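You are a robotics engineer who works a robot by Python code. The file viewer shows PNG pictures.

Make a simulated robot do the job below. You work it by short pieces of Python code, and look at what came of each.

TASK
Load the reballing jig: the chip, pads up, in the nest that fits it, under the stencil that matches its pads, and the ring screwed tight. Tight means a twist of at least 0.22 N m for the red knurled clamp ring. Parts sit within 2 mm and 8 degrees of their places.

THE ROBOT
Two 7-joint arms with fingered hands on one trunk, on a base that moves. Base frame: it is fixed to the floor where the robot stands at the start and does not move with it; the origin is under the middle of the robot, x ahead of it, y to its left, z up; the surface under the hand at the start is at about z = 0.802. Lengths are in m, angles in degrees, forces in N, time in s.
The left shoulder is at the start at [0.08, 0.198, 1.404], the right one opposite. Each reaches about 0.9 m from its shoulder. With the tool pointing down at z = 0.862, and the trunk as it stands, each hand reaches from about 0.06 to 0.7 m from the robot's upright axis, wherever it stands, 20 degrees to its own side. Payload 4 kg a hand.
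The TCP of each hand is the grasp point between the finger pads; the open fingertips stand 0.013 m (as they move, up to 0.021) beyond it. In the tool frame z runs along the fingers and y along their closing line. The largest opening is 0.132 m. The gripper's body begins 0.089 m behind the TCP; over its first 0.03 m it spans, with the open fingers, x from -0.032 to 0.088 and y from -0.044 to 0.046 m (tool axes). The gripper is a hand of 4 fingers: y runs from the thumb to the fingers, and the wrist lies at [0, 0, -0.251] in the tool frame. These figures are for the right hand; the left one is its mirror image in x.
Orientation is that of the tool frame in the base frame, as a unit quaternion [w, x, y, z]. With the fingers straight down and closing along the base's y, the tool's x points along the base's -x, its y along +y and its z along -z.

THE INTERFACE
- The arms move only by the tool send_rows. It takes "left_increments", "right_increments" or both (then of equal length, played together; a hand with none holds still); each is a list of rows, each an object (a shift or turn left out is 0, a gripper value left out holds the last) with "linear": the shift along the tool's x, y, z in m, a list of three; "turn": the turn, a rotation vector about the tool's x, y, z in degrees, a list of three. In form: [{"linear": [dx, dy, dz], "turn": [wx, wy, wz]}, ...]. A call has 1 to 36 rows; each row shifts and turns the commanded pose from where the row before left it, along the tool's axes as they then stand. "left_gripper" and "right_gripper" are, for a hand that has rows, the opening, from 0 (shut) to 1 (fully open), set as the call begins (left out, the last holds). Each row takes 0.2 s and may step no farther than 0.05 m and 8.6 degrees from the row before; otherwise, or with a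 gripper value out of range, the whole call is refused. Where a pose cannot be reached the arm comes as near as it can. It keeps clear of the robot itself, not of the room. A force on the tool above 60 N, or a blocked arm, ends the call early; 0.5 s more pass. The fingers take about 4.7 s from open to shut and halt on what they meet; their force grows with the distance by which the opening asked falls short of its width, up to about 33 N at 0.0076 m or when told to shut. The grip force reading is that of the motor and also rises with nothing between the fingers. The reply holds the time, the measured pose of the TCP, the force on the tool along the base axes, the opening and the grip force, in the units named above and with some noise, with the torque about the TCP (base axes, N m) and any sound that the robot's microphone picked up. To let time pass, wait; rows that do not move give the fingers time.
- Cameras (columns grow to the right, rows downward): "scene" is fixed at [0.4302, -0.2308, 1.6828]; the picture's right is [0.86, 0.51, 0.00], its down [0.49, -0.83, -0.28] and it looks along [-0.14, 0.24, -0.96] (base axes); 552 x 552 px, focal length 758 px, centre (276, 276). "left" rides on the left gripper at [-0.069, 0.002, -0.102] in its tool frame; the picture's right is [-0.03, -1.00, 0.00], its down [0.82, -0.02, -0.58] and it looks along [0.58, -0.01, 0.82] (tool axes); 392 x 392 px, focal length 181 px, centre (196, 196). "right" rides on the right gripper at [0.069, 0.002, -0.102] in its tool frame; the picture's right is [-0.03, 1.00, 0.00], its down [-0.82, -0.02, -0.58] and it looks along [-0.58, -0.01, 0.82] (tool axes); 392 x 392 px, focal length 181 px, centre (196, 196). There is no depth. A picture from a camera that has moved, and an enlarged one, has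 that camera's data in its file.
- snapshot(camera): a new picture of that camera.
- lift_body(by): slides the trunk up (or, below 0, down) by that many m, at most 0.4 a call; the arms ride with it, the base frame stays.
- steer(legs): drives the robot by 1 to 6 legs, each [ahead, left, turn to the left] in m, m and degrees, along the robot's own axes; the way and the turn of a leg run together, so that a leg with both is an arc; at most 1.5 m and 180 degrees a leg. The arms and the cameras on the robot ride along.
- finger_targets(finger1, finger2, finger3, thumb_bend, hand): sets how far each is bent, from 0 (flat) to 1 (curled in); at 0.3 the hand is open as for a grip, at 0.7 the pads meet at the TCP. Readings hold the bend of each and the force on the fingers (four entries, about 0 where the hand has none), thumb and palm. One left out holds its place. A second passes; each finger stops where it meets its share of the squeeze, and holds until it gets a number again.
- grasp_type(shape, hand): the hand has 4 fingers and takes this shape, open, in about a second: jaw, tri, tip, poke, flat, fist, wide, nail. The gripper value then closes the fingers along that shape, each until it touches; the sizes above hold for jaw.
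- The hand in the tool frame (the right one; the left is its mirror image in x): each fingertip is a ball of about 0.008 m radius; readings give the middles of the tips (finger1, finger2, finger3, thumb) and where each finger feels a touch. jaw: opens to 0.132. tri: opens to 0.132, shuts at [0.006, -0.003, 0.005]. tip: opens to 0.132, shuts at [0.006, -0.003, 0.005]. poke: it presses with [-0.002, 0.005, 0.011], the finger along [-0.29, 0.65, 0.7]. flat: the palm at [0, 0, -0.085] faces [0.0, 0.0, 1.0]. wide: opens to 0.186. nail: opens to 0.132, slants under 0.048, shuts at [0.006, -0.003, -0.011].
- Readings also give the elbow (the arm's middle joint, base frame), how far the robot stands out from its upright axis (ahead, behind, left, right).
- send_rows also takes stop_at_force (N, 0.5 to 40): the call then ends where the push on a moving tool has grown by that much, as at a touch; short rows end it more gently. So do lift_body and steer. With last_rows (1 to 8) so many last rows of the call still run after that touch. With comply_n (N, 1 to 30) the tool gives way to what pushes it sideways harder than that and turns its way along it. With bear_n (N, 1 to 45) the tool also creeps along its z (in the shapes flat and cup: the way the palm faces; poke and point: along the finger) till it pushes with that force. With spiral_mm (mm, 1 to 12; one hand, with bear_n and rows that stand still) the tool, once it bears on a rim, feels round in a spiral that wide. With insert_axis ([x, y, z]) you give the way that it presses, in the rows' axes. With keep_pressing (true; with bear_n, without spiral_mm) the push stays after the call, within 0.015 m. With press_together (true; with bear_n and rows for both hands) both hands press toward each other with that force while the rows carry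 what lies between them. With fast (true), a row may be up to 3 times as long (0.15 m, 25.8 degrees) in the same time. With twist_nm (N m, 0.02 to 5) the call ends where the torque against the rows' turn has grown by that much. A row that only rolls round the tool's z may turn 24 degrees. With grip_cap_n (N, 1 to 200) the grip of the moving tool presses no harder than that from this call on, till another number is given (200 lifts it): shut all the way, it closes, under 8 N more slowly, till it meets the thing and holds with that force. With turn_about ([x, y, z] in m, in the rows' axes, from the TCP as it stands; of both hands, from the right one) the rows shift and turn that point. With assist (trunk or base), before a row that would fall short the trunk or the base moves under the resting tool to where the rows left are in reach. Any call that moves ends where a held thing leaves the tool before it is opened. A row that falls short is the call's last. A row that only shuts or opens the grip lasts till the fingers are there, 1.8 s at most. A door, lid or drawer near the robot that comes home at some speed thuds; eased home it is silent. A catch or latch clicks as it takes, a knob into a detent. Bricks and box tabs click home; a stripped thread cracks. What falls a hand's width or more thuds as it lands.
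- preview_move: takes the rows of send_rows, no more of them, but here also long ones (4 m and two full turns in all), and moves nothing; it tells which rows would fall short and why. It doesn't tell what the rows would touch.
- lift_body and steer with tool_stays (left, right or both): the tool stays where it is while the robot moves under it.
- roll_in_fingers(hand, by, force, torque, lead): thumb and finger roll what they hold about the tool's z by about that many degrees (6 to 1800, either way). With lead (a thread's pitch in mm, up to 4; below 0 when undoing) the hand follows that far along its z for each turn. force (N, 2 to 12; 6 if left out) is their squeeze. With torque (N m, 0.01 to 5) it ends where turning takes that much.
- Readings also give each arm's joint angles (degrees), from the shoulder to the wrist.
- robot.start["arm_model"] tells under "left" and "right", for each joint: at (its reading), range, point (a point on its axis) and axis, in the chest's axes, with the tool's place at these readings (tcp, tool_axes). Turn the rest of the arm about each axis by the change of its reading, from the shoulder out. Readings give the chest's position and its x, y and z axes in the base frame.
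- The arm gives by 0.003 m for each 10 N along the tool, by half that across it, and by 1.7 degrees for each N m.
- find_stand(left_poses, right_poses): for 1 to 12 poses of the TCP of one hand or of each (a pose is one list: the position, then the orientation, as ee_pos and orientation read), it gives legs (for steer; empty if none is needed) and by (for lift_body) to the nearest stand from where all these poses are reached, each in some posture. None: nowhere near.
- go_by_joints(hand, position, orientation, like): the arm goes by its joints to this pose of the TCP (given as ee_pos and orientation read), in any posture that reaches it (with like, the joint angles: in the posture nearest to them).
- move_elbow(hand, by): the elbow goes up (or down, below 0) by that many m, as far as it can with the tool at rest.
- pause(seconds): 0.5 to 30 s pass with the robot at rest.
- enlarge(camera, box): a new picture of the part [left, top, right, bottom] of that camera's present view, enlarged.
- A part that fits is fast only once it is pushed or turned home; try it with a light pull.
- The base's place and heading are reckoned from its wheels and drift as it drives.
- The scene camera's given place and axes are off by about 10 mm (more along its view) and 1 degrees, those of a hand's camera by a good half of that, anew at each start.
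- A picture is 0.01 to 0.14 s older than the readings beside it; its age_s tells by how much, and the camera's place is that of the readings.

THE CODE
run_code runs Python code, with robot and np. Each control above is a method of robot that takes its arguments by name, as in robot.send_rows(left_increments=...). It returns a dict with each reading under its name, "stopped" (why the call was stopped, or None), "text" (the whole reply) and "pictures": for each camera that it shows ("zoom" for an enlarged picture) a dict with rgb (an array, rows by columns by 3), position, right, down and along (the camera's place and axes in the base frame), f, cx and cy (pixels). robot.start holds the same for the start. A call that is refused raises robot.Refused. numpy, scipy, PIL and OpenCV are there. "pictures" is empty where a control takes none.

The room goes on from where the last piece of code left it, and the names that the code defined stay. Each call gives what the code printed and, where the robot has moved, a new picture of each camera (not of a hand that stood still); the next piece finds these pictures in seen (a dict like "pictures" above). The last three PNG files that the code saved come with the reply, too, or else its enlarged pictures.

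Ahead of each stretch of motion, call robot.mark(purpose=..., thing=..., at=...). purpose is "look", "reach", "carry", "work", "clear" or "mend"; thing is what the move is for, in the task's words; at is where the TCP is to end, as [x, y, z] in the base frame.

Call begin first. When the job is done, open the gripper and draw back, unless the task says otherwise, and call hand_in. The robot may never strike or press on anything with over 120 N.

Request:
begin()

```text
The code runs in /workdir/runs/start0.
time_s: 0.0
left_ee_pos: [0.3885, 0.0277, 1.0494]
left_orientation: [0.0, -0.001, 1.0, 0.0]
left_force: [-0.3, -0.2, -0.7]
left_ft_torque: [-0.03, -0.02, 0.01]
left_finger_gap: 0.1318
left_grasp_force: 0.0
left_shape: jaw
left_bend: [0.3, 0.3, 0.3, 0.3]
left_finger forces: [0.0, 0.0, 0.0, 0.1, 0.0, 0.1]
left_fingertips: [[-0.0179, 0.074, 0.0045], [0.0184, 0.0744, 0.0046], [0.0176, -0.0732, 0.0047], [-0.0182, -0.0738, 0.0052]]
left_joint angles: [-28.8, -33.8, 86.7, 64.6, 108.0, 161.5, -133.1]
left_elbow: [0.1337, 0.1671, 1.1946]
right_ee_pos: [0.38, -0.2577, 1.0147]
right_orientation: [0.0, -0.001, 1.0, -0.001]
right_force: [0.0, 0.0, -0.1]
right_ft_torque: [0.05, 0.0, -0.02]
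right_finger_gap: 0.1321
right_grasp_force: 0.0
right_shape: jaw
right_bend: [0.3, 0.3, 0.3, 0.3]
right_finger forces: [0.0, 0.0, 0.0, 0.1, 0.0, 0.0]
right_fingertips: [[0.018, 0.0738, 0.0048], [-0.0182, 0.0739, 0.0047], [-0.0182, -0.074, 0.0044], [0.0177, -0.0742, 0.0052]]
right_joint angles: [11.2, -39.7, 74.3, 82.9, 107.7, 161.9, 6.5]
right_elbow: [0.0966, -0.2012, 1.1567]
trunk travel left (down, up): [-0.813, 0.027]
robot x, y, heading: [0.0007, 0.0025, -0.0]
stands out: [0.483, 0.275, 0.32, 0.34]
chest position: [0.0013, -0.0011, 1.4031]
chest axes: [[1.0, 0.0, -0.0012], [0.0, 1.0, 0.0004], [0.0012, -0.0004, 1.0]]
at 0 s; pictures: scene, right, left
```

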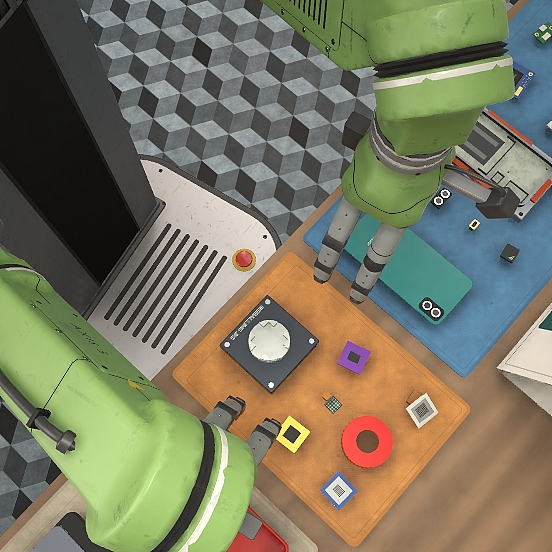

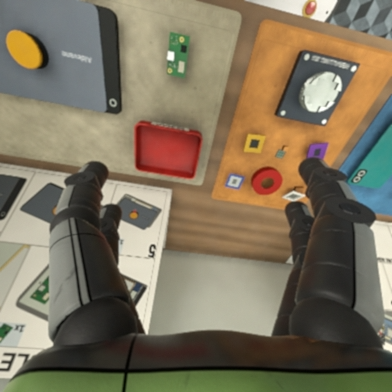

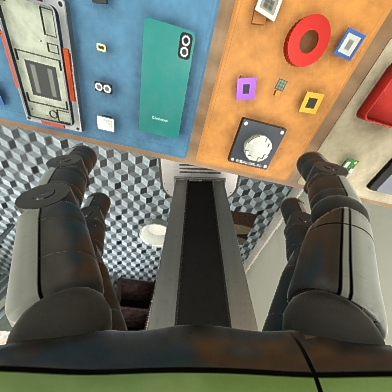

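```python
from PIL import Image
import json
print(robot.start.keys())
def save(p,name,scale=1):
    im=Image.fromarray(np.asarray(p['rgb']).astype(np.uint8))
    if scale!=1: im=im.resize((int(im.width*scale),int(im.height*scale)),Image.LANCZOS)
    im.save(name)
def info(p): return {k:(np.round(v,4).tolist() if k!='rgb' else np.asarray(v).shape) for k,v in p.items()}
for k,p in robot.start['pictures'].items(): print(k,info(p))
z=robot.enlarge(camera='scene',box=[200,270,470,540])['pictures']['zoom']; print(info(z)); save(z,'a.png',2)
z1=robot.enlarge(camera='scene',box=[215,288,325,398])['pictures']['zoom']; print(info(z1)); save(z1,'b.png',2)
z2=robot.enlarge(camera='scene',box=[310,380,356,426])['pictures']['zoom']; print(info(z2)); save(z2,'c.png',2)
print(robot.start['arm_model'])
```

```text
dict_keys(['stopped', 'text', 'time_s', 'left_ee_pos', 'left_orientation', 'left_force', 'left_ft_torque', 'left_finger_gap', 'left_grasp_force', 'left_shape', 'left_bend', 'left_finger forces', 'left_fingertips', 'left_joint angles', 'left_elbow', 'right_ee_pos', 'right_orientation', 'right_force', 'right_ft_torque', 'right_finger_gap', 'right_grasp_force', 'right_shape', 'right_bend', 'right_finger forces', 'right_fingertips', 'right_joint angles', 'right_elbow', 'trunk travel left (down, up)', 'robot x, y, heading', 'stands out', 'chest position', 'chest axes', 'pictures', 'arm_model'])
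scene {'position': [0.4302, -0.2308, 1.6828], 'right': [0.8627, 0.5057, 0.0], 'down': [0.4853, -0.8279, -0.2813], 'along': [-0.1423, 0.2427, -0.9596], 'f': 758.3, 'cx': 276.0, 'cy': 276.0, 'age_s': 0.081, 'rgb': (552, 552, 3)}
right {'position': [0.3121, -0.2554, 1.1162], 'right': [0.0269, 0.9997, -0.0008], 'down': [0.8165, -0.0216, 0.5769], 'along': [0.5767, -0.0163, -0.8168], 'f': 180.8, 'cx': 196.0, 'cy': 196.0, 'age_s': 0.089, 'rgb': (392, 392, 3)}
left {'position': [0.4568, 0.0291, 1.1511], 'right': [0.025, -0.9997, 0.0004], 'down': [-0.815, -0.0202, 0.5792], 'along': [-0.579, -0.0149, -0.8152], 'f': 180.8, 'cx': 196.0, 'cy': 196.0, 'age_s': 0.083, 'rgb': (392, 392, 3)}
{'position': [0.4302, -0.2308, 1.6828], 'right': [0.8627, 0.5057, 0.0], 'down': [0.4853, -0.8279, -0.2813], 'along': [-0.1423, 0.2427, -0.9596], 'f': 1550.3, 'cx': 155.4, 'cy': 12.3, 'age_s': 0.081, 'rgb': (552, 552, 3)}
{'position': [0.4302, -0.2308, 1.6828], 'right': [0.8627, 0.5057, 0.0], 'down': [0.4853, -0.8279, -0.2813], 'along': [-0.1423, 0.2427, -0.9596], 'f': 3805.3, 'cx': 306.1, 'cy': -60.2, 'age_s': 0.081, 'rgb': (552, 552, 3)}
{'position': [0.4302, -0.2308, 1.6828], 'right': [0.8627, 0.5057, 0.0], 'down': [0.4853, -0.8279, -0.2813], 'along': [-0.1423, 0.2427, -0.9596], 'f': 9099.6, 'cx': -408.0, 'cy': -1248.0, 'age_s': 0.081, 'rgb': (552, 552, 3)}
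{'left': {'at': [-28.83, -33.76, 86.67, 64.56, 108.02, 161.52, -133.14], 'range': [[-107.0, 107.0], [-66.0, 124.0], [-26.0, 95.0], [2.0, 147.0], [-164.0, 164.0], [-164.0, 164.0], [-172.0, 172.0]], 'point': [[0.0781, 0.1982, 0.1002], [0.0783, 0.1981, 0.0001], [-0.0033, 0.2431, -0.1396], [0.1332, 0.168, -0.2119], [0.2236, 0.1182, -0.1987], [0.3847, 0.0294, -0.1028], [0.3848, 0.0294, -0.1728]], 'axis': [[-0.0012, 0.0004, 1.0], [-0.4823, -0.876, -0.0002], [-0.4823, -0.876, -0.0002], [-0.4823, -0.876, -0.0002], [-0.7767, 0.4277, -0.4624], [-0.593, 0.632, 0.4989], [-0.0015, 0.0005, 1.0]], 'slides': [False, False, False, False, False, False, False], 'tcp': [0.3851, 0.0293, -0.3541], 'tool_axes': [[-1.0, -0.0001, -0.0015], [-0.0001, 1.0, -0.0005], [0.0015, -0.0005, -1.0]]}, 'right': {'at': [11.19, -39.69, 74.33, 82.95, 107.69, 161.89, 6.5], 'range': [[-107.0, 107.0], [-66.0, 124.0], [-26.0, 95.0], [2.0, 147.0], [-164.0, 164.0], [-164.0, 164.0], [-172.0, 172.0]], 'point': [[0.0781, -0.1969, 0.1004], [0.0783, -0.1969, 0.0003], [-0.0268, -0.1762, -0.129], [0.0961, -0.2005, -0.2466], [0.1973, -0.2205, -0.2332], [0.3776, -0.2561, -0.1368], [0.3777, -0.2562, -0.2068]], 'axis': [[0.0012, -0.0004, -1.0], [-0.194, -0.981, 0.0002], [-0.194, -0.981, 0.0002], [-0.194, -0.981, 0.0002], [0.8689, -0.1717, 0.4643], [0.8613, 0.0978, -0.4985], [0.0019, -0.0003, -1.0]], 'slides': [False, False, False, False, False, False, False], 'tcp': [0.3781, -0.2562, -0.3882], 'tool_axes': [[-1.0, 0.0001, -0.0019], [0.0001, 1.0, -0.0003], [0.0019, -0.0003, -1.0]]}}
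at 0 s; pictures: a.png, b.png, c.png
```

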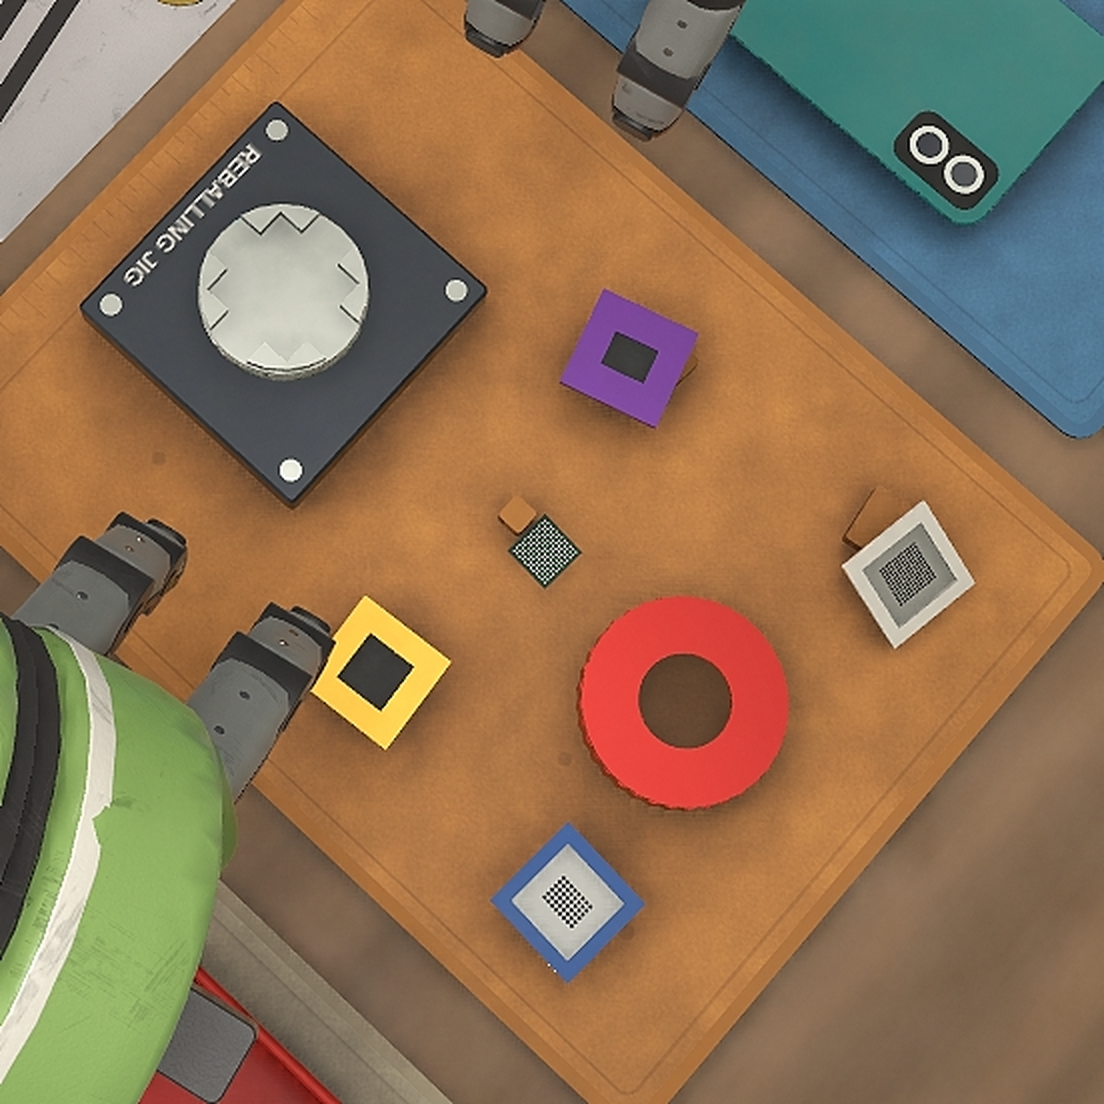

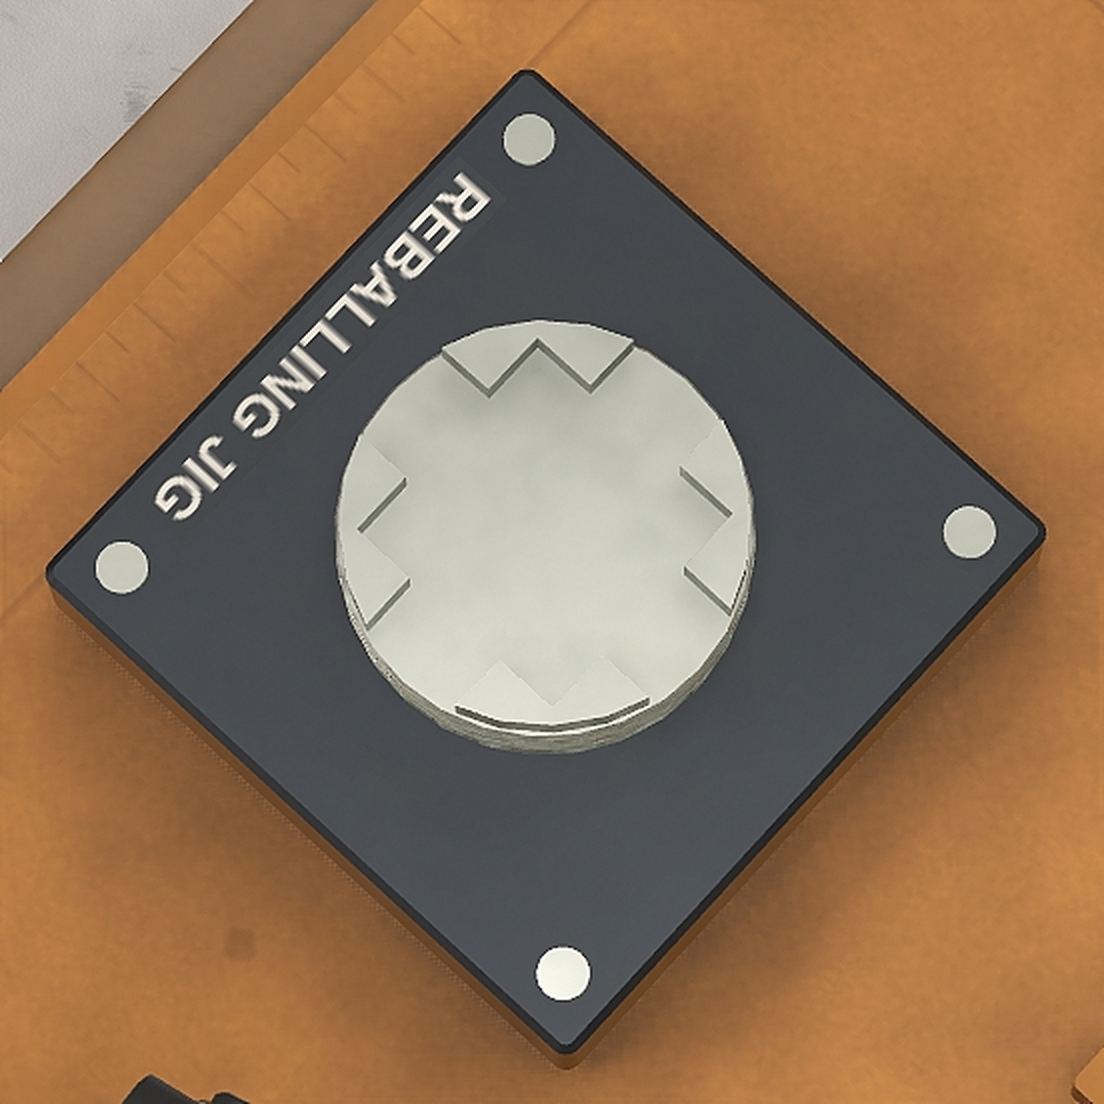

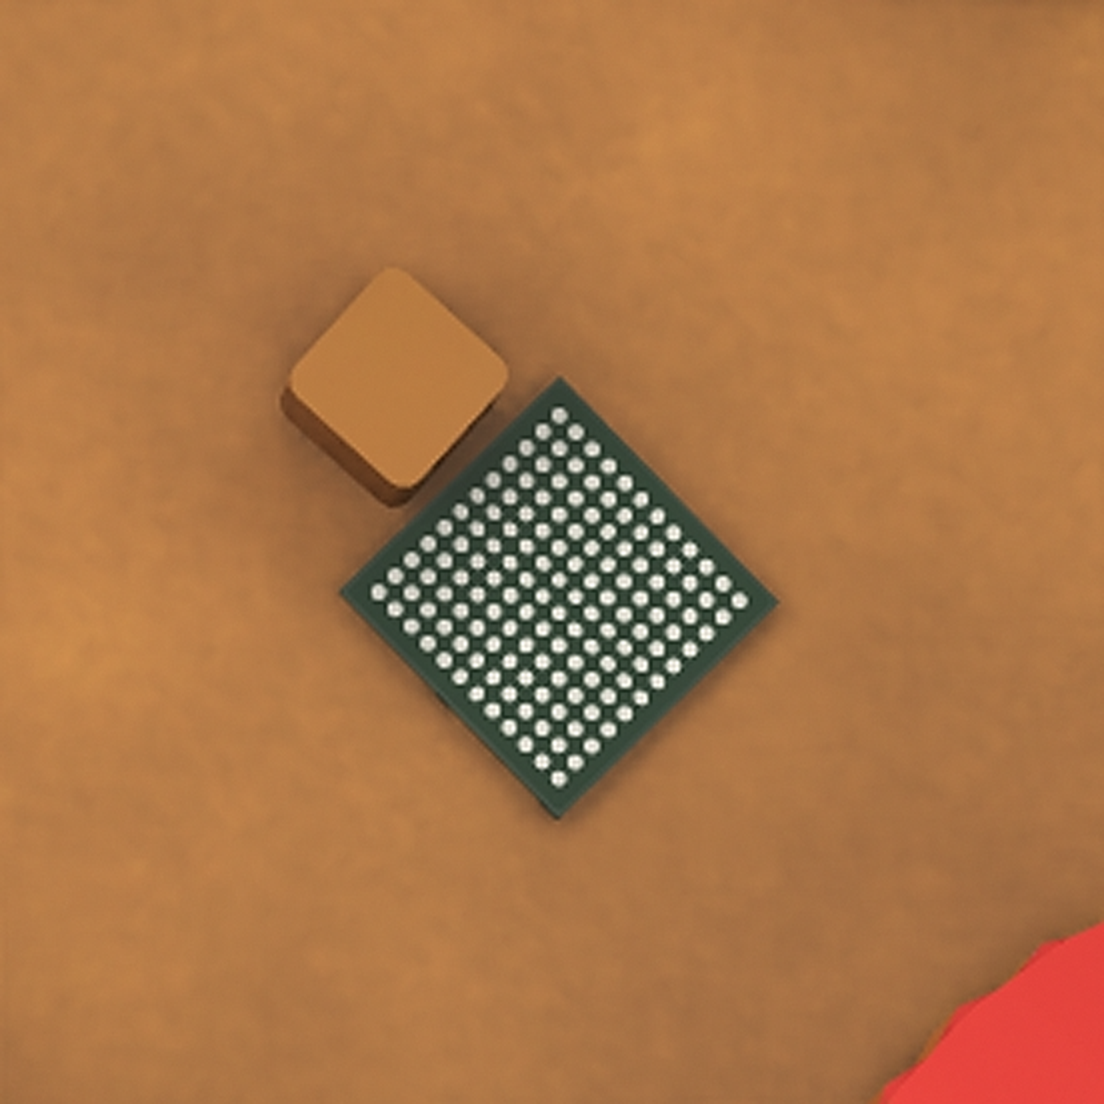

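```python
def zoom(cam,cx,cy,h):
    return robot.enlarge(camera=cam,box=[cx-h,cy-h,cx+h,cy+h])['pictures']['zoom']
Z={}
Z['jig']=z1; Z['chip']=z2
Z['purple']=zoom('scene',354,358,25)
Z['yellow']=zoom('scene',292,434,25)
Z['white']=zoom('scene',421,409,25)
Z['blue']=zoom('scene',339,491,25)
Z['ring']=zoom('scene',367,442,35)
def tile(ps,name,cols=2):
    a=[np.asarray(p['rgb']).astype(np.uint8) for p in ps]
    rows=[np.hstack(a[i:i+cols]) for i in range(0,len(a),cols)]
    Image.fromarray(np.vstack(rows)).save(name)
tile([Z['purple'],Z['yellow'],Z['white'],Z['blue']],'a.png')
save(Z['white'],'b.png',2)
save(Z['ring'],'c.png',2)
```

```text
at 0 s; pictures: a.png, b.png, c.png
```

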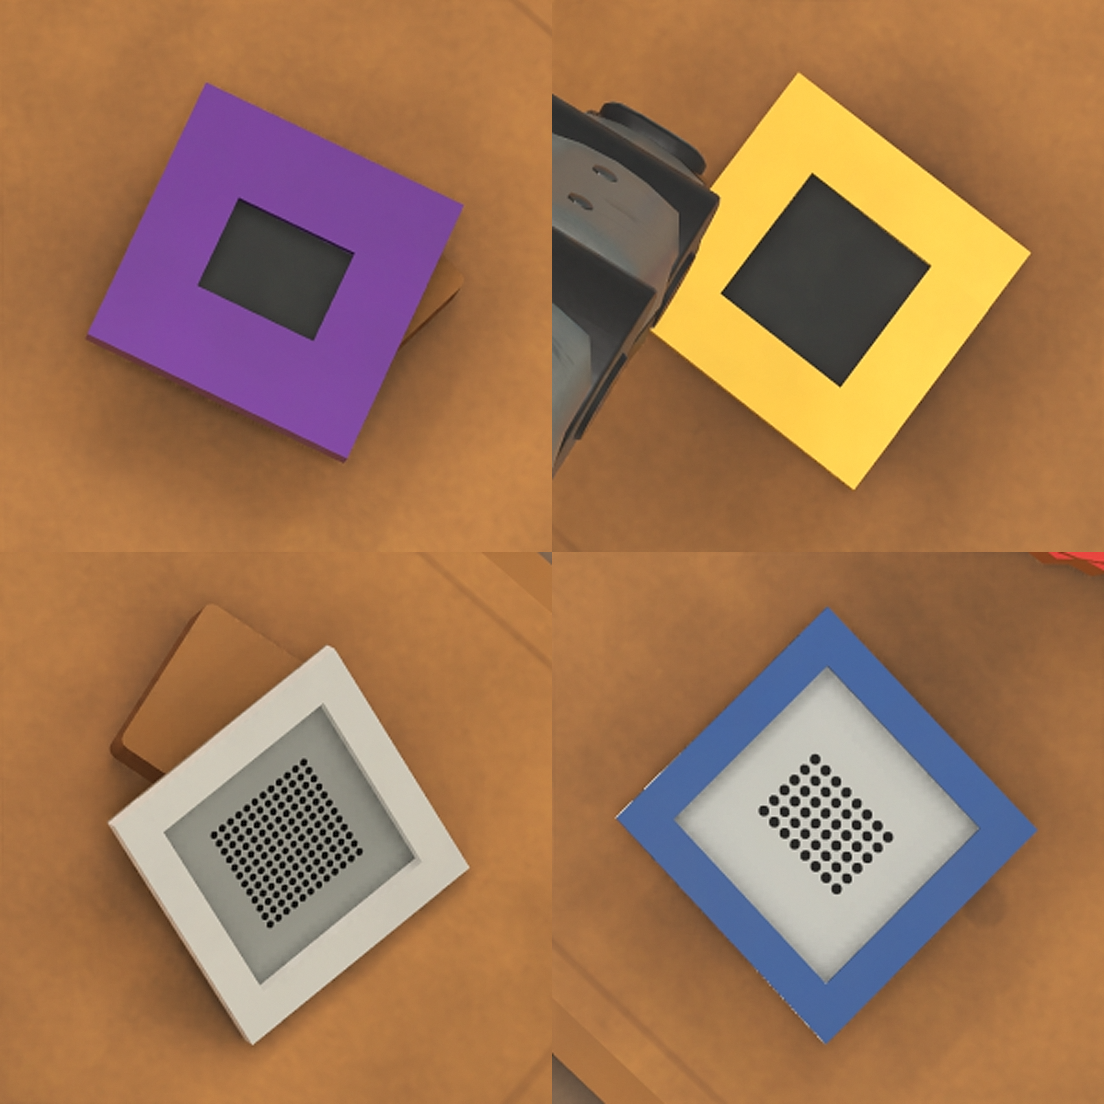

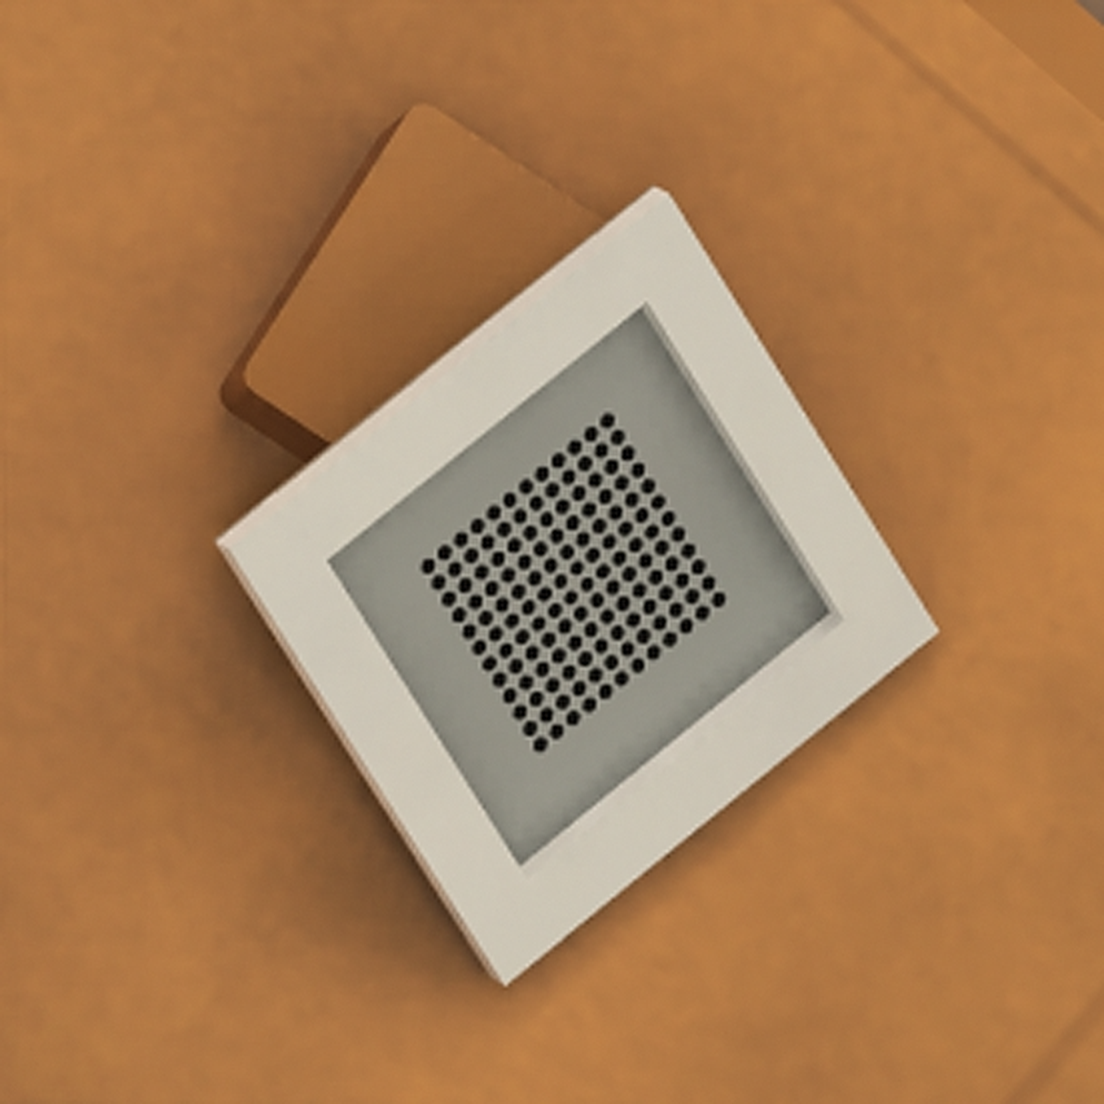

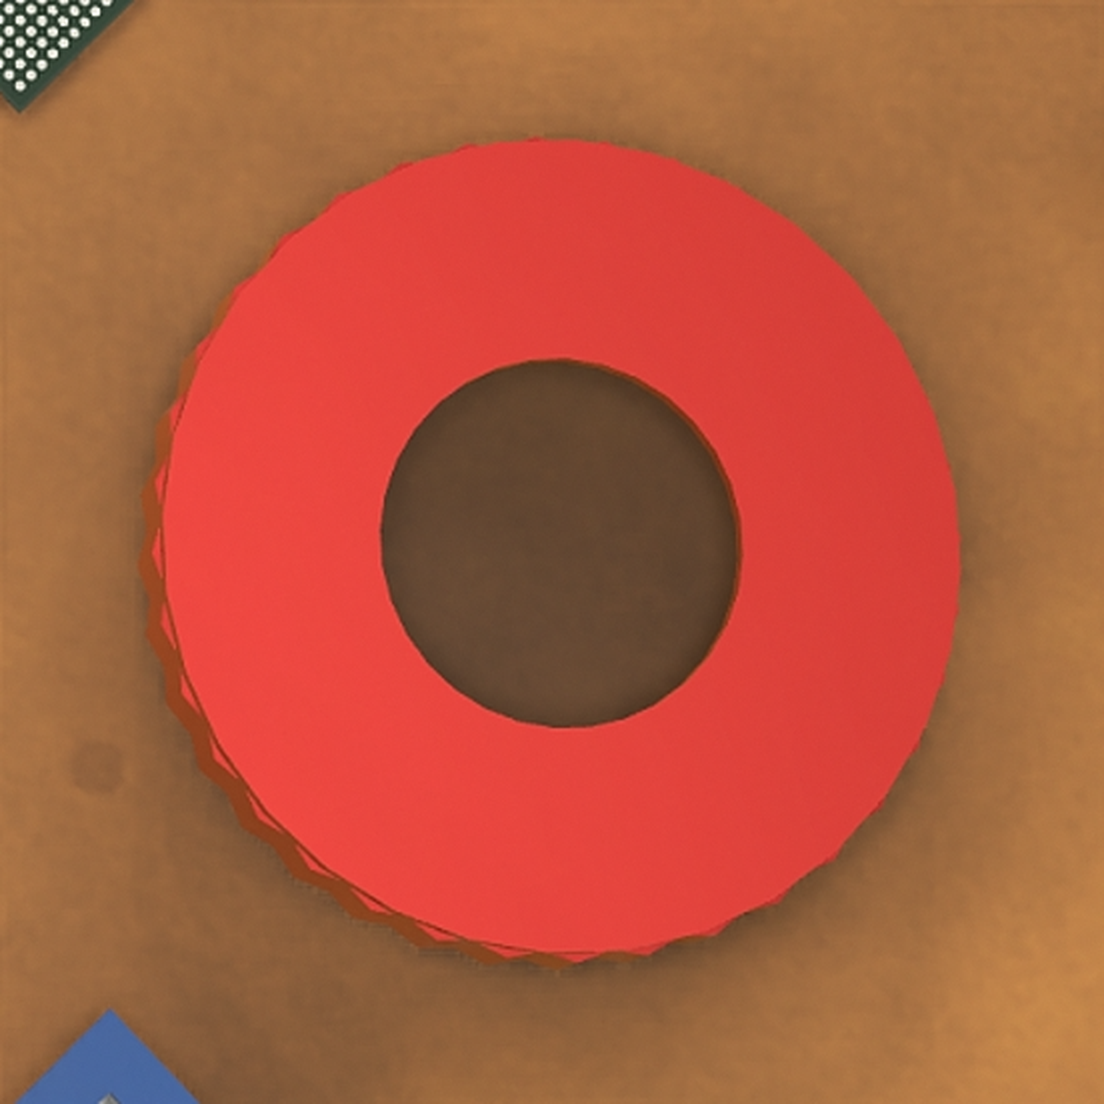

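```python
L={};R={}
L['all']=robot.enlarge(camera='left',box=[205,0,385,180])['pictures']['zoom']
R['all']=robot.enlarge(camera='right',box=[205,40,375,210])['pictures']['zoom']
save(L['all'],'a.png',2); save(R['all'],'b.png',2)
L['white']=robot.enlarge(camera='left',box=[240,0,300,60])['pictures']['zoom']
L['chip']=zoom('left',282,88,30)
L['yellow']=zoom('left',311,102,30)
L['jig']=zoom('left',257,145,32)
tile([L['white'],L['chip'],L['yellow'],L['jig']],'c.png')
```

```text
at 0 s; pictures: a.png, b.png, c.png
```

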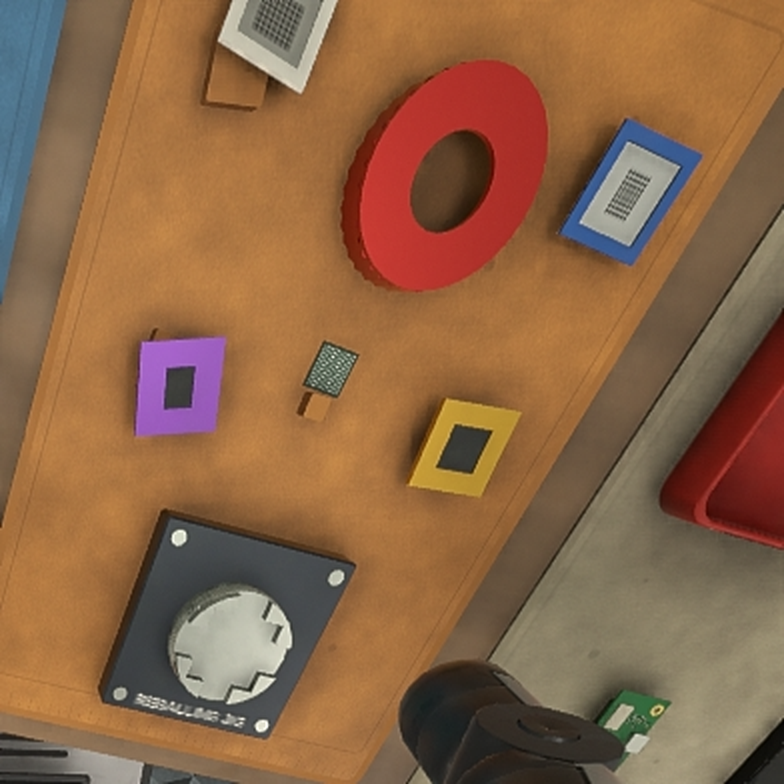

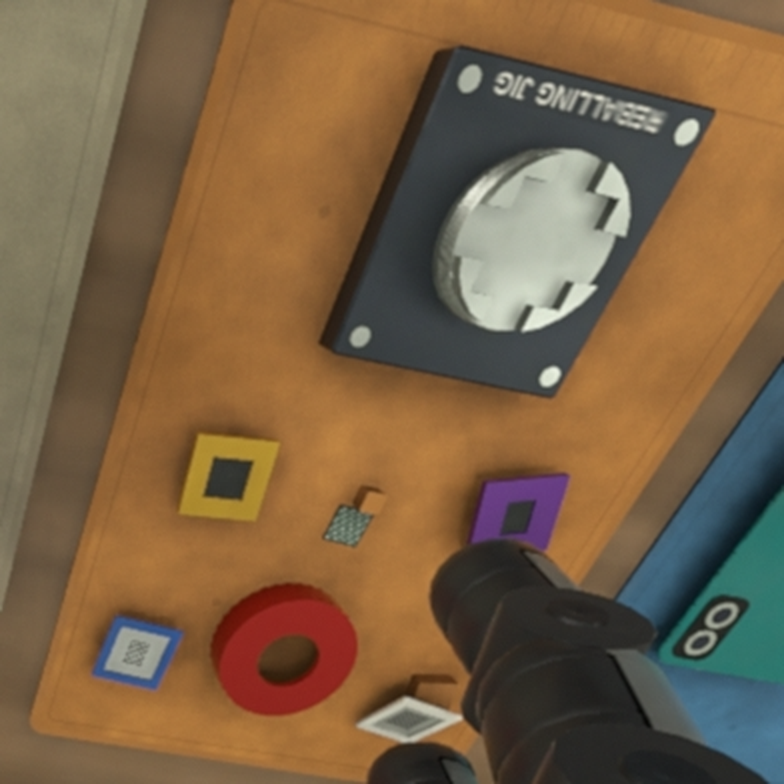

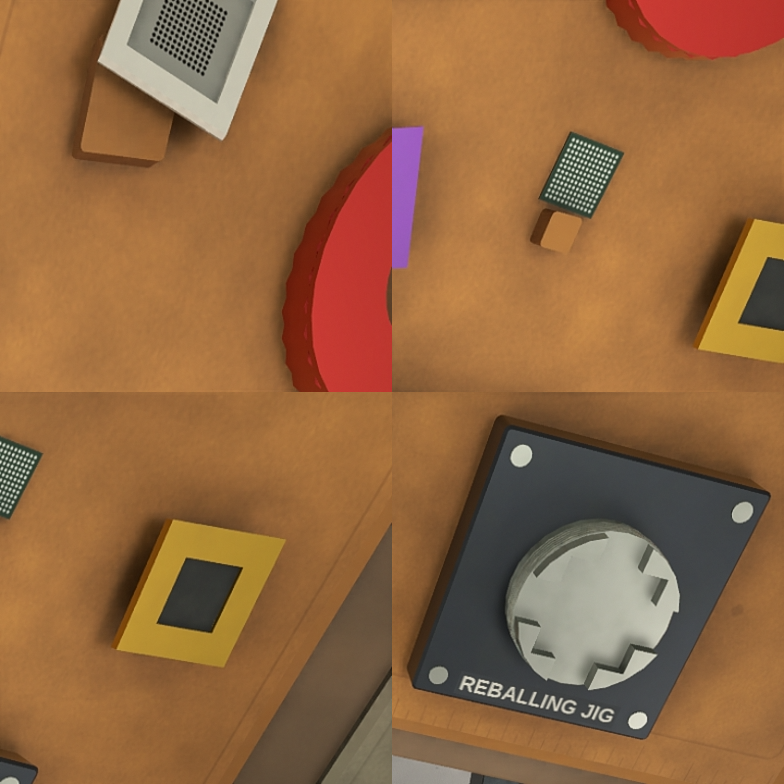

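```python
R['white']=zoom('right',294,195,16)
R['chip']=zoom('right',281,152,12)
R['yellow']=zoom('right',255,143,16)
R['jig']=zoom('right',317,88,48)
R['blue']=zoom('right',235,181,16)
R['ring']=zoom('right',267,181,20)
L['chip2']=zoom('left',281,88,12)
L['blue']=zoom('left',350,44,22)
L['purple']=zoom('left',247,89,16)
L['ring']=zoom('left',307,41,32)
def tile2(ps,name,cols=2,size=552):
    a=[np.asarray(Image.fromarray(np.asarray(p['rgb']).astype(np.uint8)).resize((size,size),Image.LANCZOS)) for p in ps]
    while len(a)%cols: a.append(np.zeros_like(a[0]))
    rows=[np.hstack(a[i:i+cols]) for i in range(0,len(a),cols)]
    Image.fromarray(np.vstack(rows)).save(name)
tile2([R['white'],R['chip'],R['yellow'],R['blue']],'a.png')
tile2([L['chip2'],L['blue'],L['purple'],L['ring']],'b.png')
tile2([R['jig'],R['ring'],L['jig'],L['yellow']],'c.png')
```

```text
at 0 s; pictures: a.png, b.png, c.png
```

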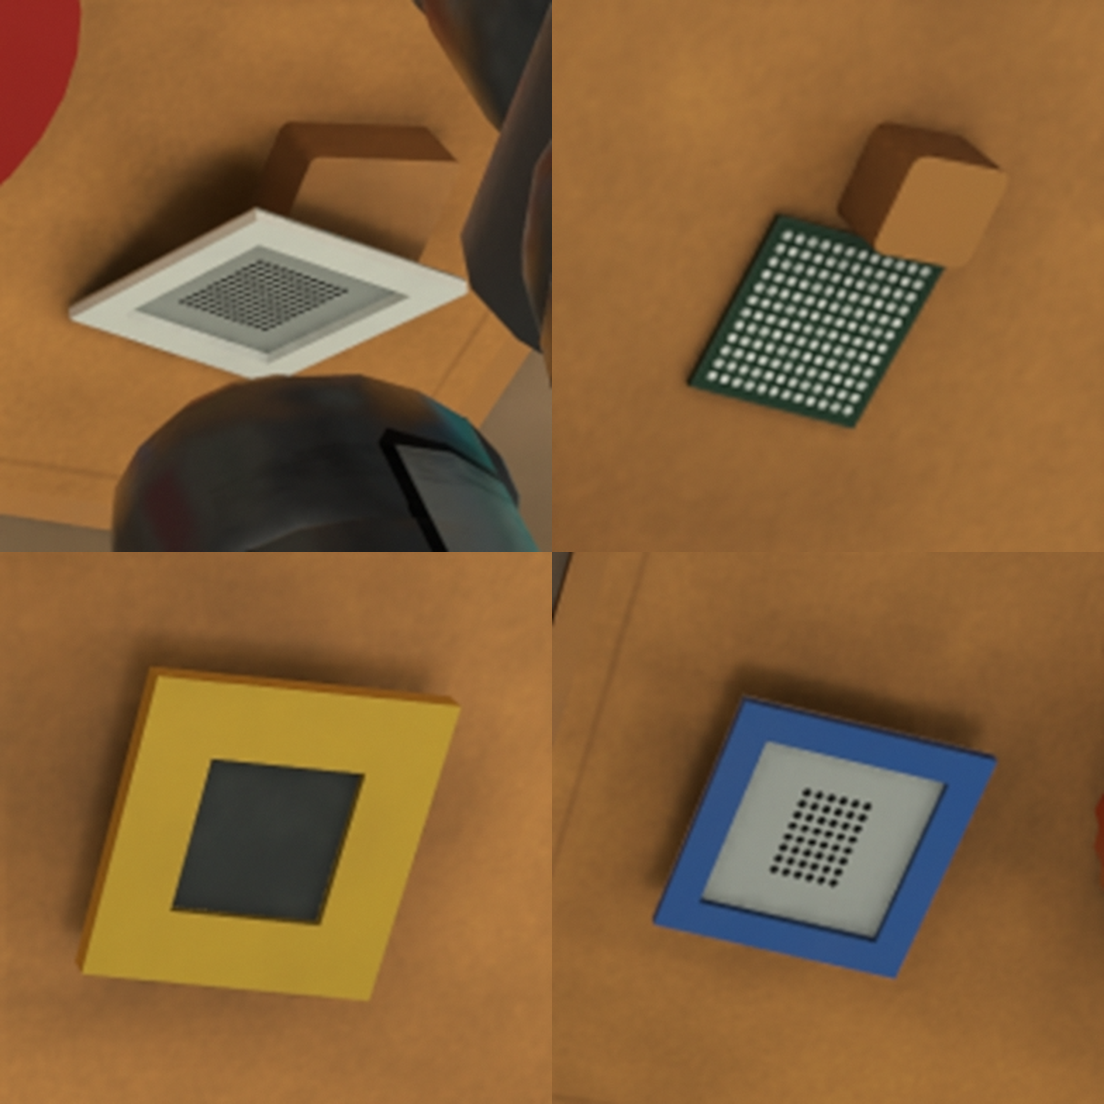

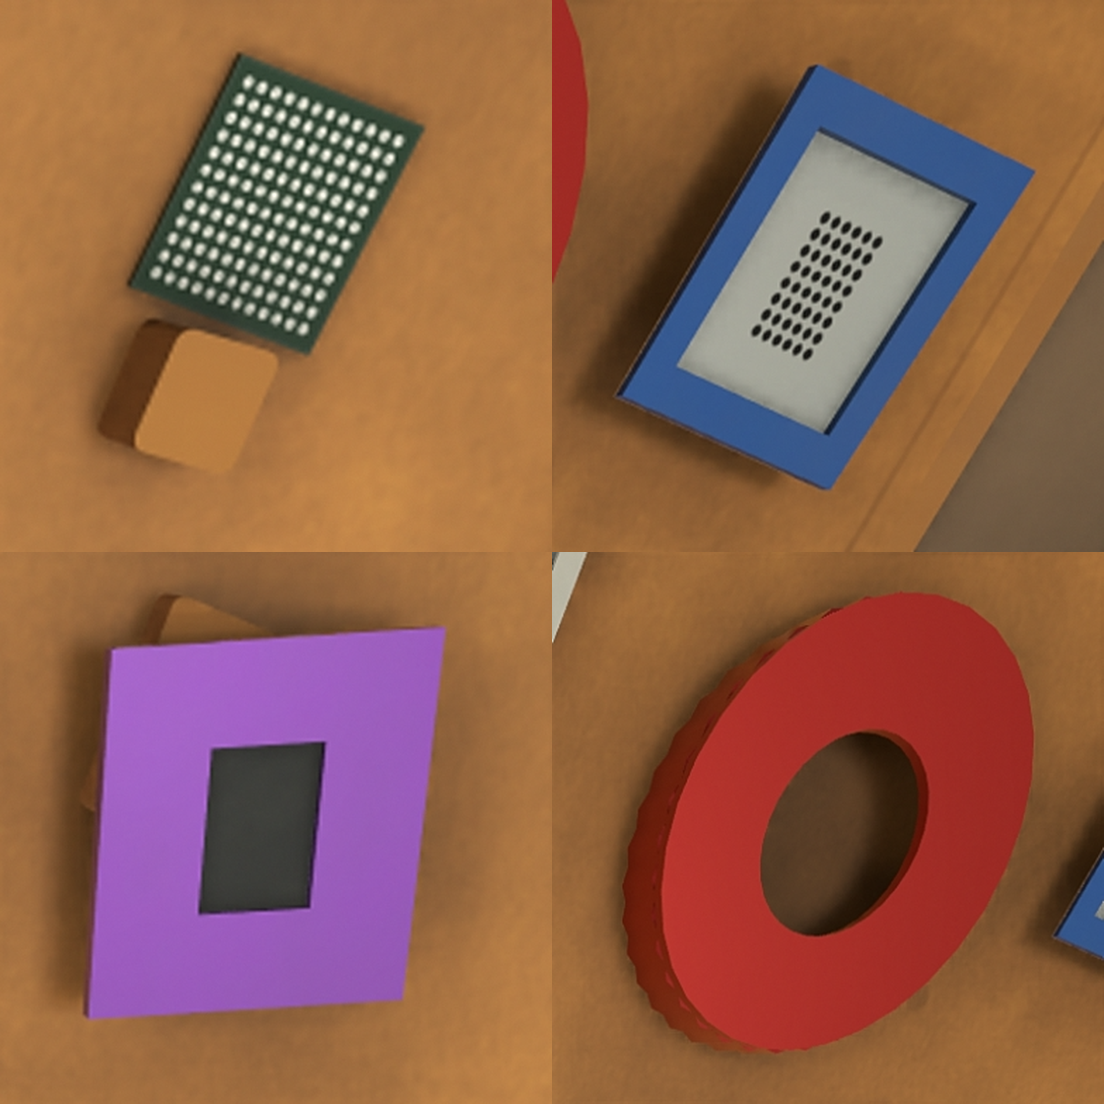

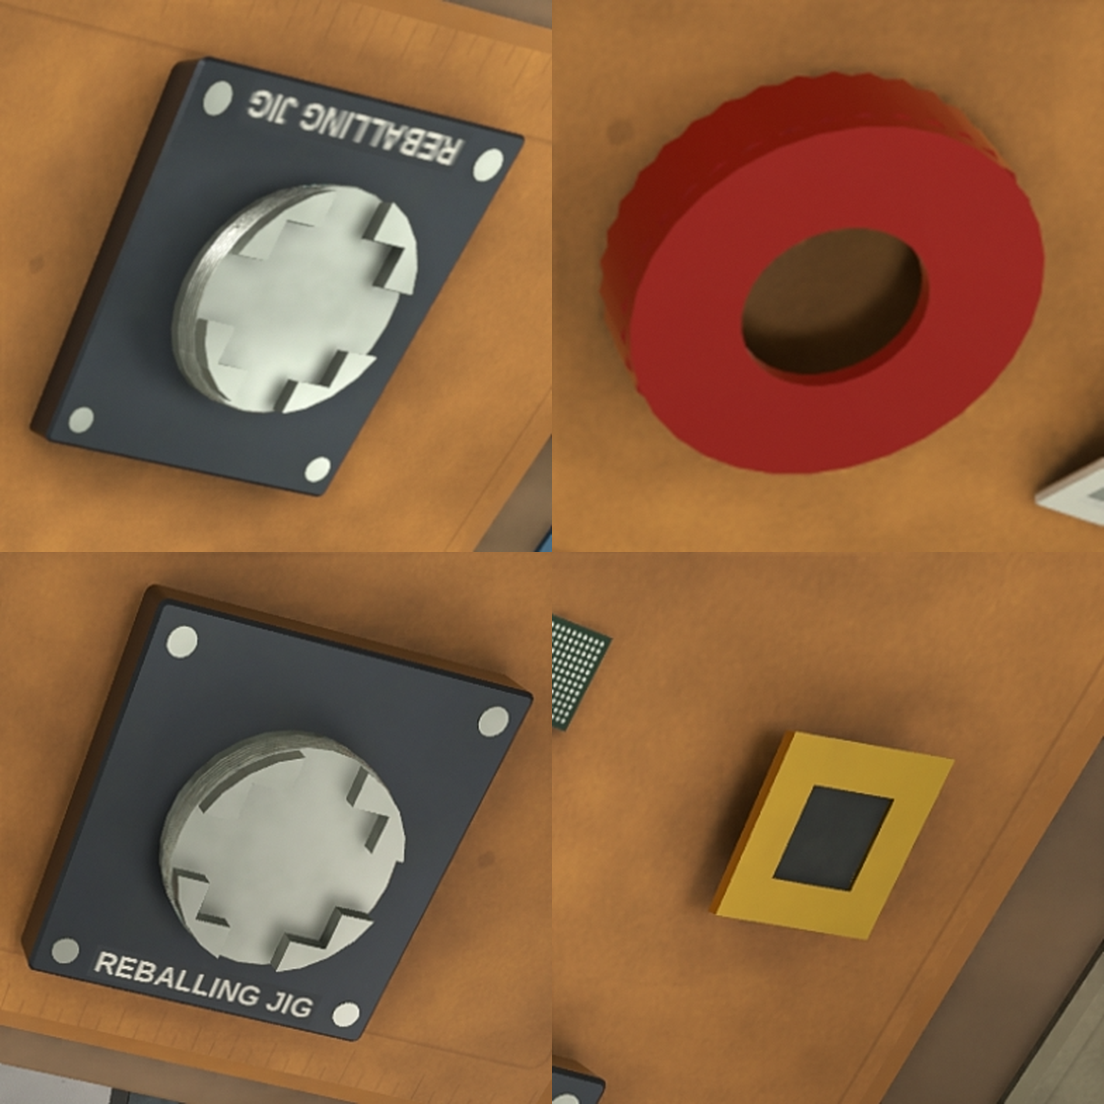

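```python
from scipy.spatial.transform import Rotation as Rot
from scipy.optimize import least_squares
np.set_printoptions(precision=4,suppress=True,linewidth=150)
def nrm(p,u,v,size):
    s=np.asarray(p['rgb']).shape[0]/size
    return np.array([(u*s-p['cx'])/p['f'],(v*s-p['cy'])/p['f']])
def camRT(p):
    M=np.array([p['right'],p['down'],p['along']]).T
    U,_,Vt=np.linalg.svd(M); return U@Vt,np.array(p['position'],float)
OBS=[]
def add(cam,p,size,d,view=0,sig=None):
    Rc,tc=camRT(p)
    for k,(u,v) in d.items(): OBS.append(dict(cam=cam,name=k,R=Rc,t=tc,n=nrm(p,u+.5,v+.5,size),view=view,sig=sig))
def q(pre,mp=None,pp=None,pm=None,mm=None):
    return {pre+'_'+k:v for k,v in dict(mp=mp,pp=pp,pm=pm,mm=mm).items() if v is not None}
add('scene',Z['jig'],1104,q('scr',(529,138),(969,532),(563,973),(122,567)))
add('right',R['jig'],552,q('scr',mm=(217,98),mp=(488,165),pp=(318,469),pm=(81,419)))
add('left',L['jig'],552,q('scr',pp=(182,89),pm=(493,169),mm=(346,462),mp=(65,398)))
add('scene',Z['yellow'],552,{**q('yo',(246,72),(478,253),(302,489)),**q('yi',(260,173),(379,266),(289,387),(169,293))})
add('right',R['yellow'],552,{**q('yo',mm=(158,123),mp=(460,155),pp=(370,449),pm=(83,421)),**q('yi',mm=(211,207),mp=(365,222),pp=(321,373),pm=(171,359))})
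add('left',L['yellow'],552,{**q('yo',pp=(245,179),pm=(402,208),mm=(315,388),mp=(170,363)),**q('yi',pp=(263,233),pm=(342,247),mm=(301,339),mp=(220,326))})
add('scene',Z['blue'],552,q('bh',(263,207),(336,285),(284,337),(211,259)))
add('right',R['blue'],552,q('bh',mm=(255,240),mp=(315,254),pp=(281,331),pm=(222,317)))
add('left',L['blue'],552,q('bh',pp=(272,217),pm=(325,242),mm=(255,354),mp=(204,331)))
add('scene',Z['chip'],1104,q('cp',(559,414),(740,600),(558,778),(378,592)))
add('right',R['chip'],552,q('cp',mm=(235,236),mp=(372,271),pp=(296,410),pm=(160,376)))
add('left',L['chip2'],552,q('cp',pp=(248,81),pm=(398,141),mm=(303,329),mp=(156,272)))
add('scene',Z['white'],1104,q('wh',(607,420),(719,599),(540,745),(428,566)))
add('right',R['white'],552,q('wh',mm=(262,262),mp=(344,291),pp=(265,328),pm=(183,301)))
add('left',L['white'],392,q('wh',mp=(154,41),mm=(205,73)))
add('scene',Z['purple'],552,q('po',(206,83),(463,206),(346,457),(88,333)))
add('left',L['purple'],552,q('po',pp=(113,99),pm=(445,77),mm=(402,447),mp=(90,466)))
add('scene',Z['jig'],1104,{'spot1':(241,944)});add('right',R['jig'],552,{'spot1':(37,264)});add('left',L['jig'],552,{'spot1':(487,307)})
add('scene',Z['ring'],1104,{'spot2':(97,767)});add('right',R['ring'],552,{'spot2':(68,131)})
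CAMS=['scene','right','left']
def tri(rays):
    A=np.zeros((3,3));b=np.zeros(3)
    for o,d in rays:
        d=d/np.linalg.norm(d);M=np.eye(3)-np.outer(d,d);A+=M;b+=M@o
    return np.linalg.solve(A,b)
def BA(OBS,flat=('scr','yo','yi','bh'),extra=None):
    names=sorted({o['name'] for o in OBS})
    views=sorted({(o['cam'],o['view']) for o in OBS if o['cam']!='scene'})
    P0=np.array([tri([(o['t'],o['R']@np.r_[o['n'],1]) for o in OBS if o['name']==n]) for n in names])
    nv=len(views)
    def unpack(x):
        C={c:x[6*i:6*i+6] for i,c in enumerate(CAMS)}
        V={v:x[18+6*i:24+6*i] for i,v in enumerate(views)}
        P=dict(zip(names,x[18+6*nv:].reshape(-1,3)));return C,V,P
    def res(x,detail=False):
        C,V,P=unpack(x);r=[];cache={}
        for o in OBS:
            key=(o['cam'],o['view'])
            if key not in cache:
                c=C[o['cam']]+(V[key] if key in V else 0)
                cache[key]=(o['R']@Rot.from_rotvec(c[3:]).as_matrix(),o['t']+o['R']@c[:3])
            Rc,tc=cache[key]
            p=Rc.T@(P[o['name']]-tc)
            s=o['sig'] or (0.00015 if o['cam']=='scene' else 0.0006)
            r+=list((p[:2]/p[2]-o['n'])/s)
        if detail: return np.array(r).reshape(-1,2)
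        for c in CAMS:
            k=1 if c=='scene' else .55
            r+=list(C[c][:3]/(np.array([.007,.007,.012])*k))+list(C[c][3:]/(np.radians(.7)*k))
        for v in views: r+=list(V[v][:3]/.0004)+list(V[v][3:]/np.radians(.1))
        for f in flat:
            zs=np.array([P[n][2] for n in names if n.startswith(f+'_')])
            if len(zs): r+=list((zs-zs.mean())/.0001)
        if extra: r+=extra(P)
        return np.array(r)
    s=least_squares(res,np.r_[np.zeros(18+6*nv),P0.ravel()],x_scale=.001)
    C,V,P=unpack(s.x)
    cov=np.linalg.inv(s.jac.T@s.jac);sd=np.sqrt(np.diag(cov))
    return C,V,P,res(s.x,True),dict(zip(names,sd[18+6*nv:].reshape(-1,3)))
C,V,P,rr,SD=BA(OBS)
for c in C: print(c,C[c][:3],np.degrees(C[c][3:]))
for n in P: print(n,P[n],SD[n])
print('rms',np.sqrt((rr**2).mean()),[(o['cam'],o['name'],r) for o,r in zip(OBS,rr) if abs(r).max()>2.5])
print([ (k,p['position'],p['along']) for k,p in R.items()])
```

```text
scene [ 0.0032 -0.0001  0.0047] [-0.1369 -0.0216 -0.3069]
right [-0.0007 -0.0007 -0.0048] [ 0.132  -0.1287 -0.1784]
left [-0.0001 -0.0009 -0.0002] [ 0.064  -0.1577  0.0536]
bh_mm [ 0.4833 -0.1894  0.8165] [0.0035 0.003  0.0058]
bh_mp [ 0.4852 -0.1825  0.8165] [0.0035 0.003  0.0058]
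bh_pm [ 0.4931 -0.1922  0.8165] [0.0035 0.003  0.0058]
bh_pp [ 0.4951 -0.1852  0.8165] [0.0035 0.003  0.0058]
cp_mm [ 0.4308 -0.1124  0.8086] [0.0032 0.0028 0.0059]
cp_mp [ 0.434  -0.1007  0.8085] [0.0032 0.0028 0.0059]
cp_pm [ 0.4424 -0.1156  0.8087] [0.0033 0.0028 0.0059]
cp_pp [ 0.4457 -0.104   0.8086] [0.0033 0.0028 0.0059]
po_mm [ 0.4185 -0.0663  0.8188] [0.0032 0.0029 0.0057]
po_mp [ 0.4162 -0.0371  0.8187] [0.0032 0.003  0.0058]
po_pm [ 0.4477 -0.064   0.8189] [0.0033 0.0029 0.0058]
po_pp [ 0.4455 -0.0348  0.8186] [0.0033 0.003  0.0058]
scr_mm [ 0.2997 -0.1123  0.8215] [0.0033 0.0028 0.0057]
scr_mp [ 0.3139 -0.0451  0.8215] [0.0033 0.003  0.0057]
scr_pm [ 0.3668 -0.1264  0.8215] [0.0031 0.0028 0.0057]
scr_pp [ 0.3809 -0.0593  0.8215] [0.0031 0.0029 0.0057]
spot1 [ 0.3323 -0.1408  0.8077] [0.0032 0.0028 0.0059]
spot2 [ 0.4707 -0.1544  0.8076] [0.0034 0.0029 0.0059]
wh_mm [ 0.52   -0.0673  0.8192] [0.0037 0.0029 0.0058]
wh_mp [ 0.5244 -0.0561  0.8188] [0.0037 0.003  0.0058]
wh_pm [ 0.5298 -0.0712  0.8128] [0.0038 0.003  0.0059]
wh_pp [ 0.5343 -0.0599  0.8124] [0.0038 0.003  0.0059]
yi_mm [ 0.4061 -0.1682  0.8196] [0.0032 0.0029 0.0057]
yi_mp [ 0.4079 -0.1531  0.8196] [0.0032 0.0028 0.0057]
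yi_pm [ 0.4211 -0.1699  0.8196] [0.0032 0.0029 0.0057]
yi_pp [ 0.4229 -0.155   0.8196] [0.0032 0.0029 0.0057]
yo_mm [ 0.398  -0.1744  0.8197] [0.0031 0.0029 0.0057]
yo_mp [ 0.4017 -0.1455  0.8199] [0.0031 0.0028 0.0057]
yo_pm [ 0.4273 -0.1778  0.8197] [0.0032 0.0029 0.0057]
yo_pp [ 0.4309 -0.1488  0.8198] [0.0032 0.0028 0.0057]
rms 0.44251930743367224 [('left', 'yo_mp', array([-2.8698, -0.2405]))]
[('all', array([ 0.3121, -0.2554,  1.1162]), array([ 0.5767, -0.0163, -0.8168])), ('white', array([ 0.3121, -0.2554,  1.1162]), array([ 0.5767, -0.0163, -0.8168])), ('chip', array([ 0.3121, -0.2554,  1.1162]), array([ 0.5767, -0.0163, -0.8168])), ('yellow', array([ 0.3121, -0.2554,  1.1162]), array([ 0.5767, -0.0163, -0.8168])), ('jig', array([ 0.3121, -0.2554,  1.1162]), array([ 0.5767, -0.0163, -0.8168])), ('blue', array([ 0.3121, -0.2554,  1.1162]), array([ 0.5767, -0.0163, -0.8168])), ('ring', array([ 0.3121, -0.2554,  1.1162]), array([ 0.5767, -0.0163, -0.8168]))]
at 0 s; pictures: none, as the robot has not moved
```

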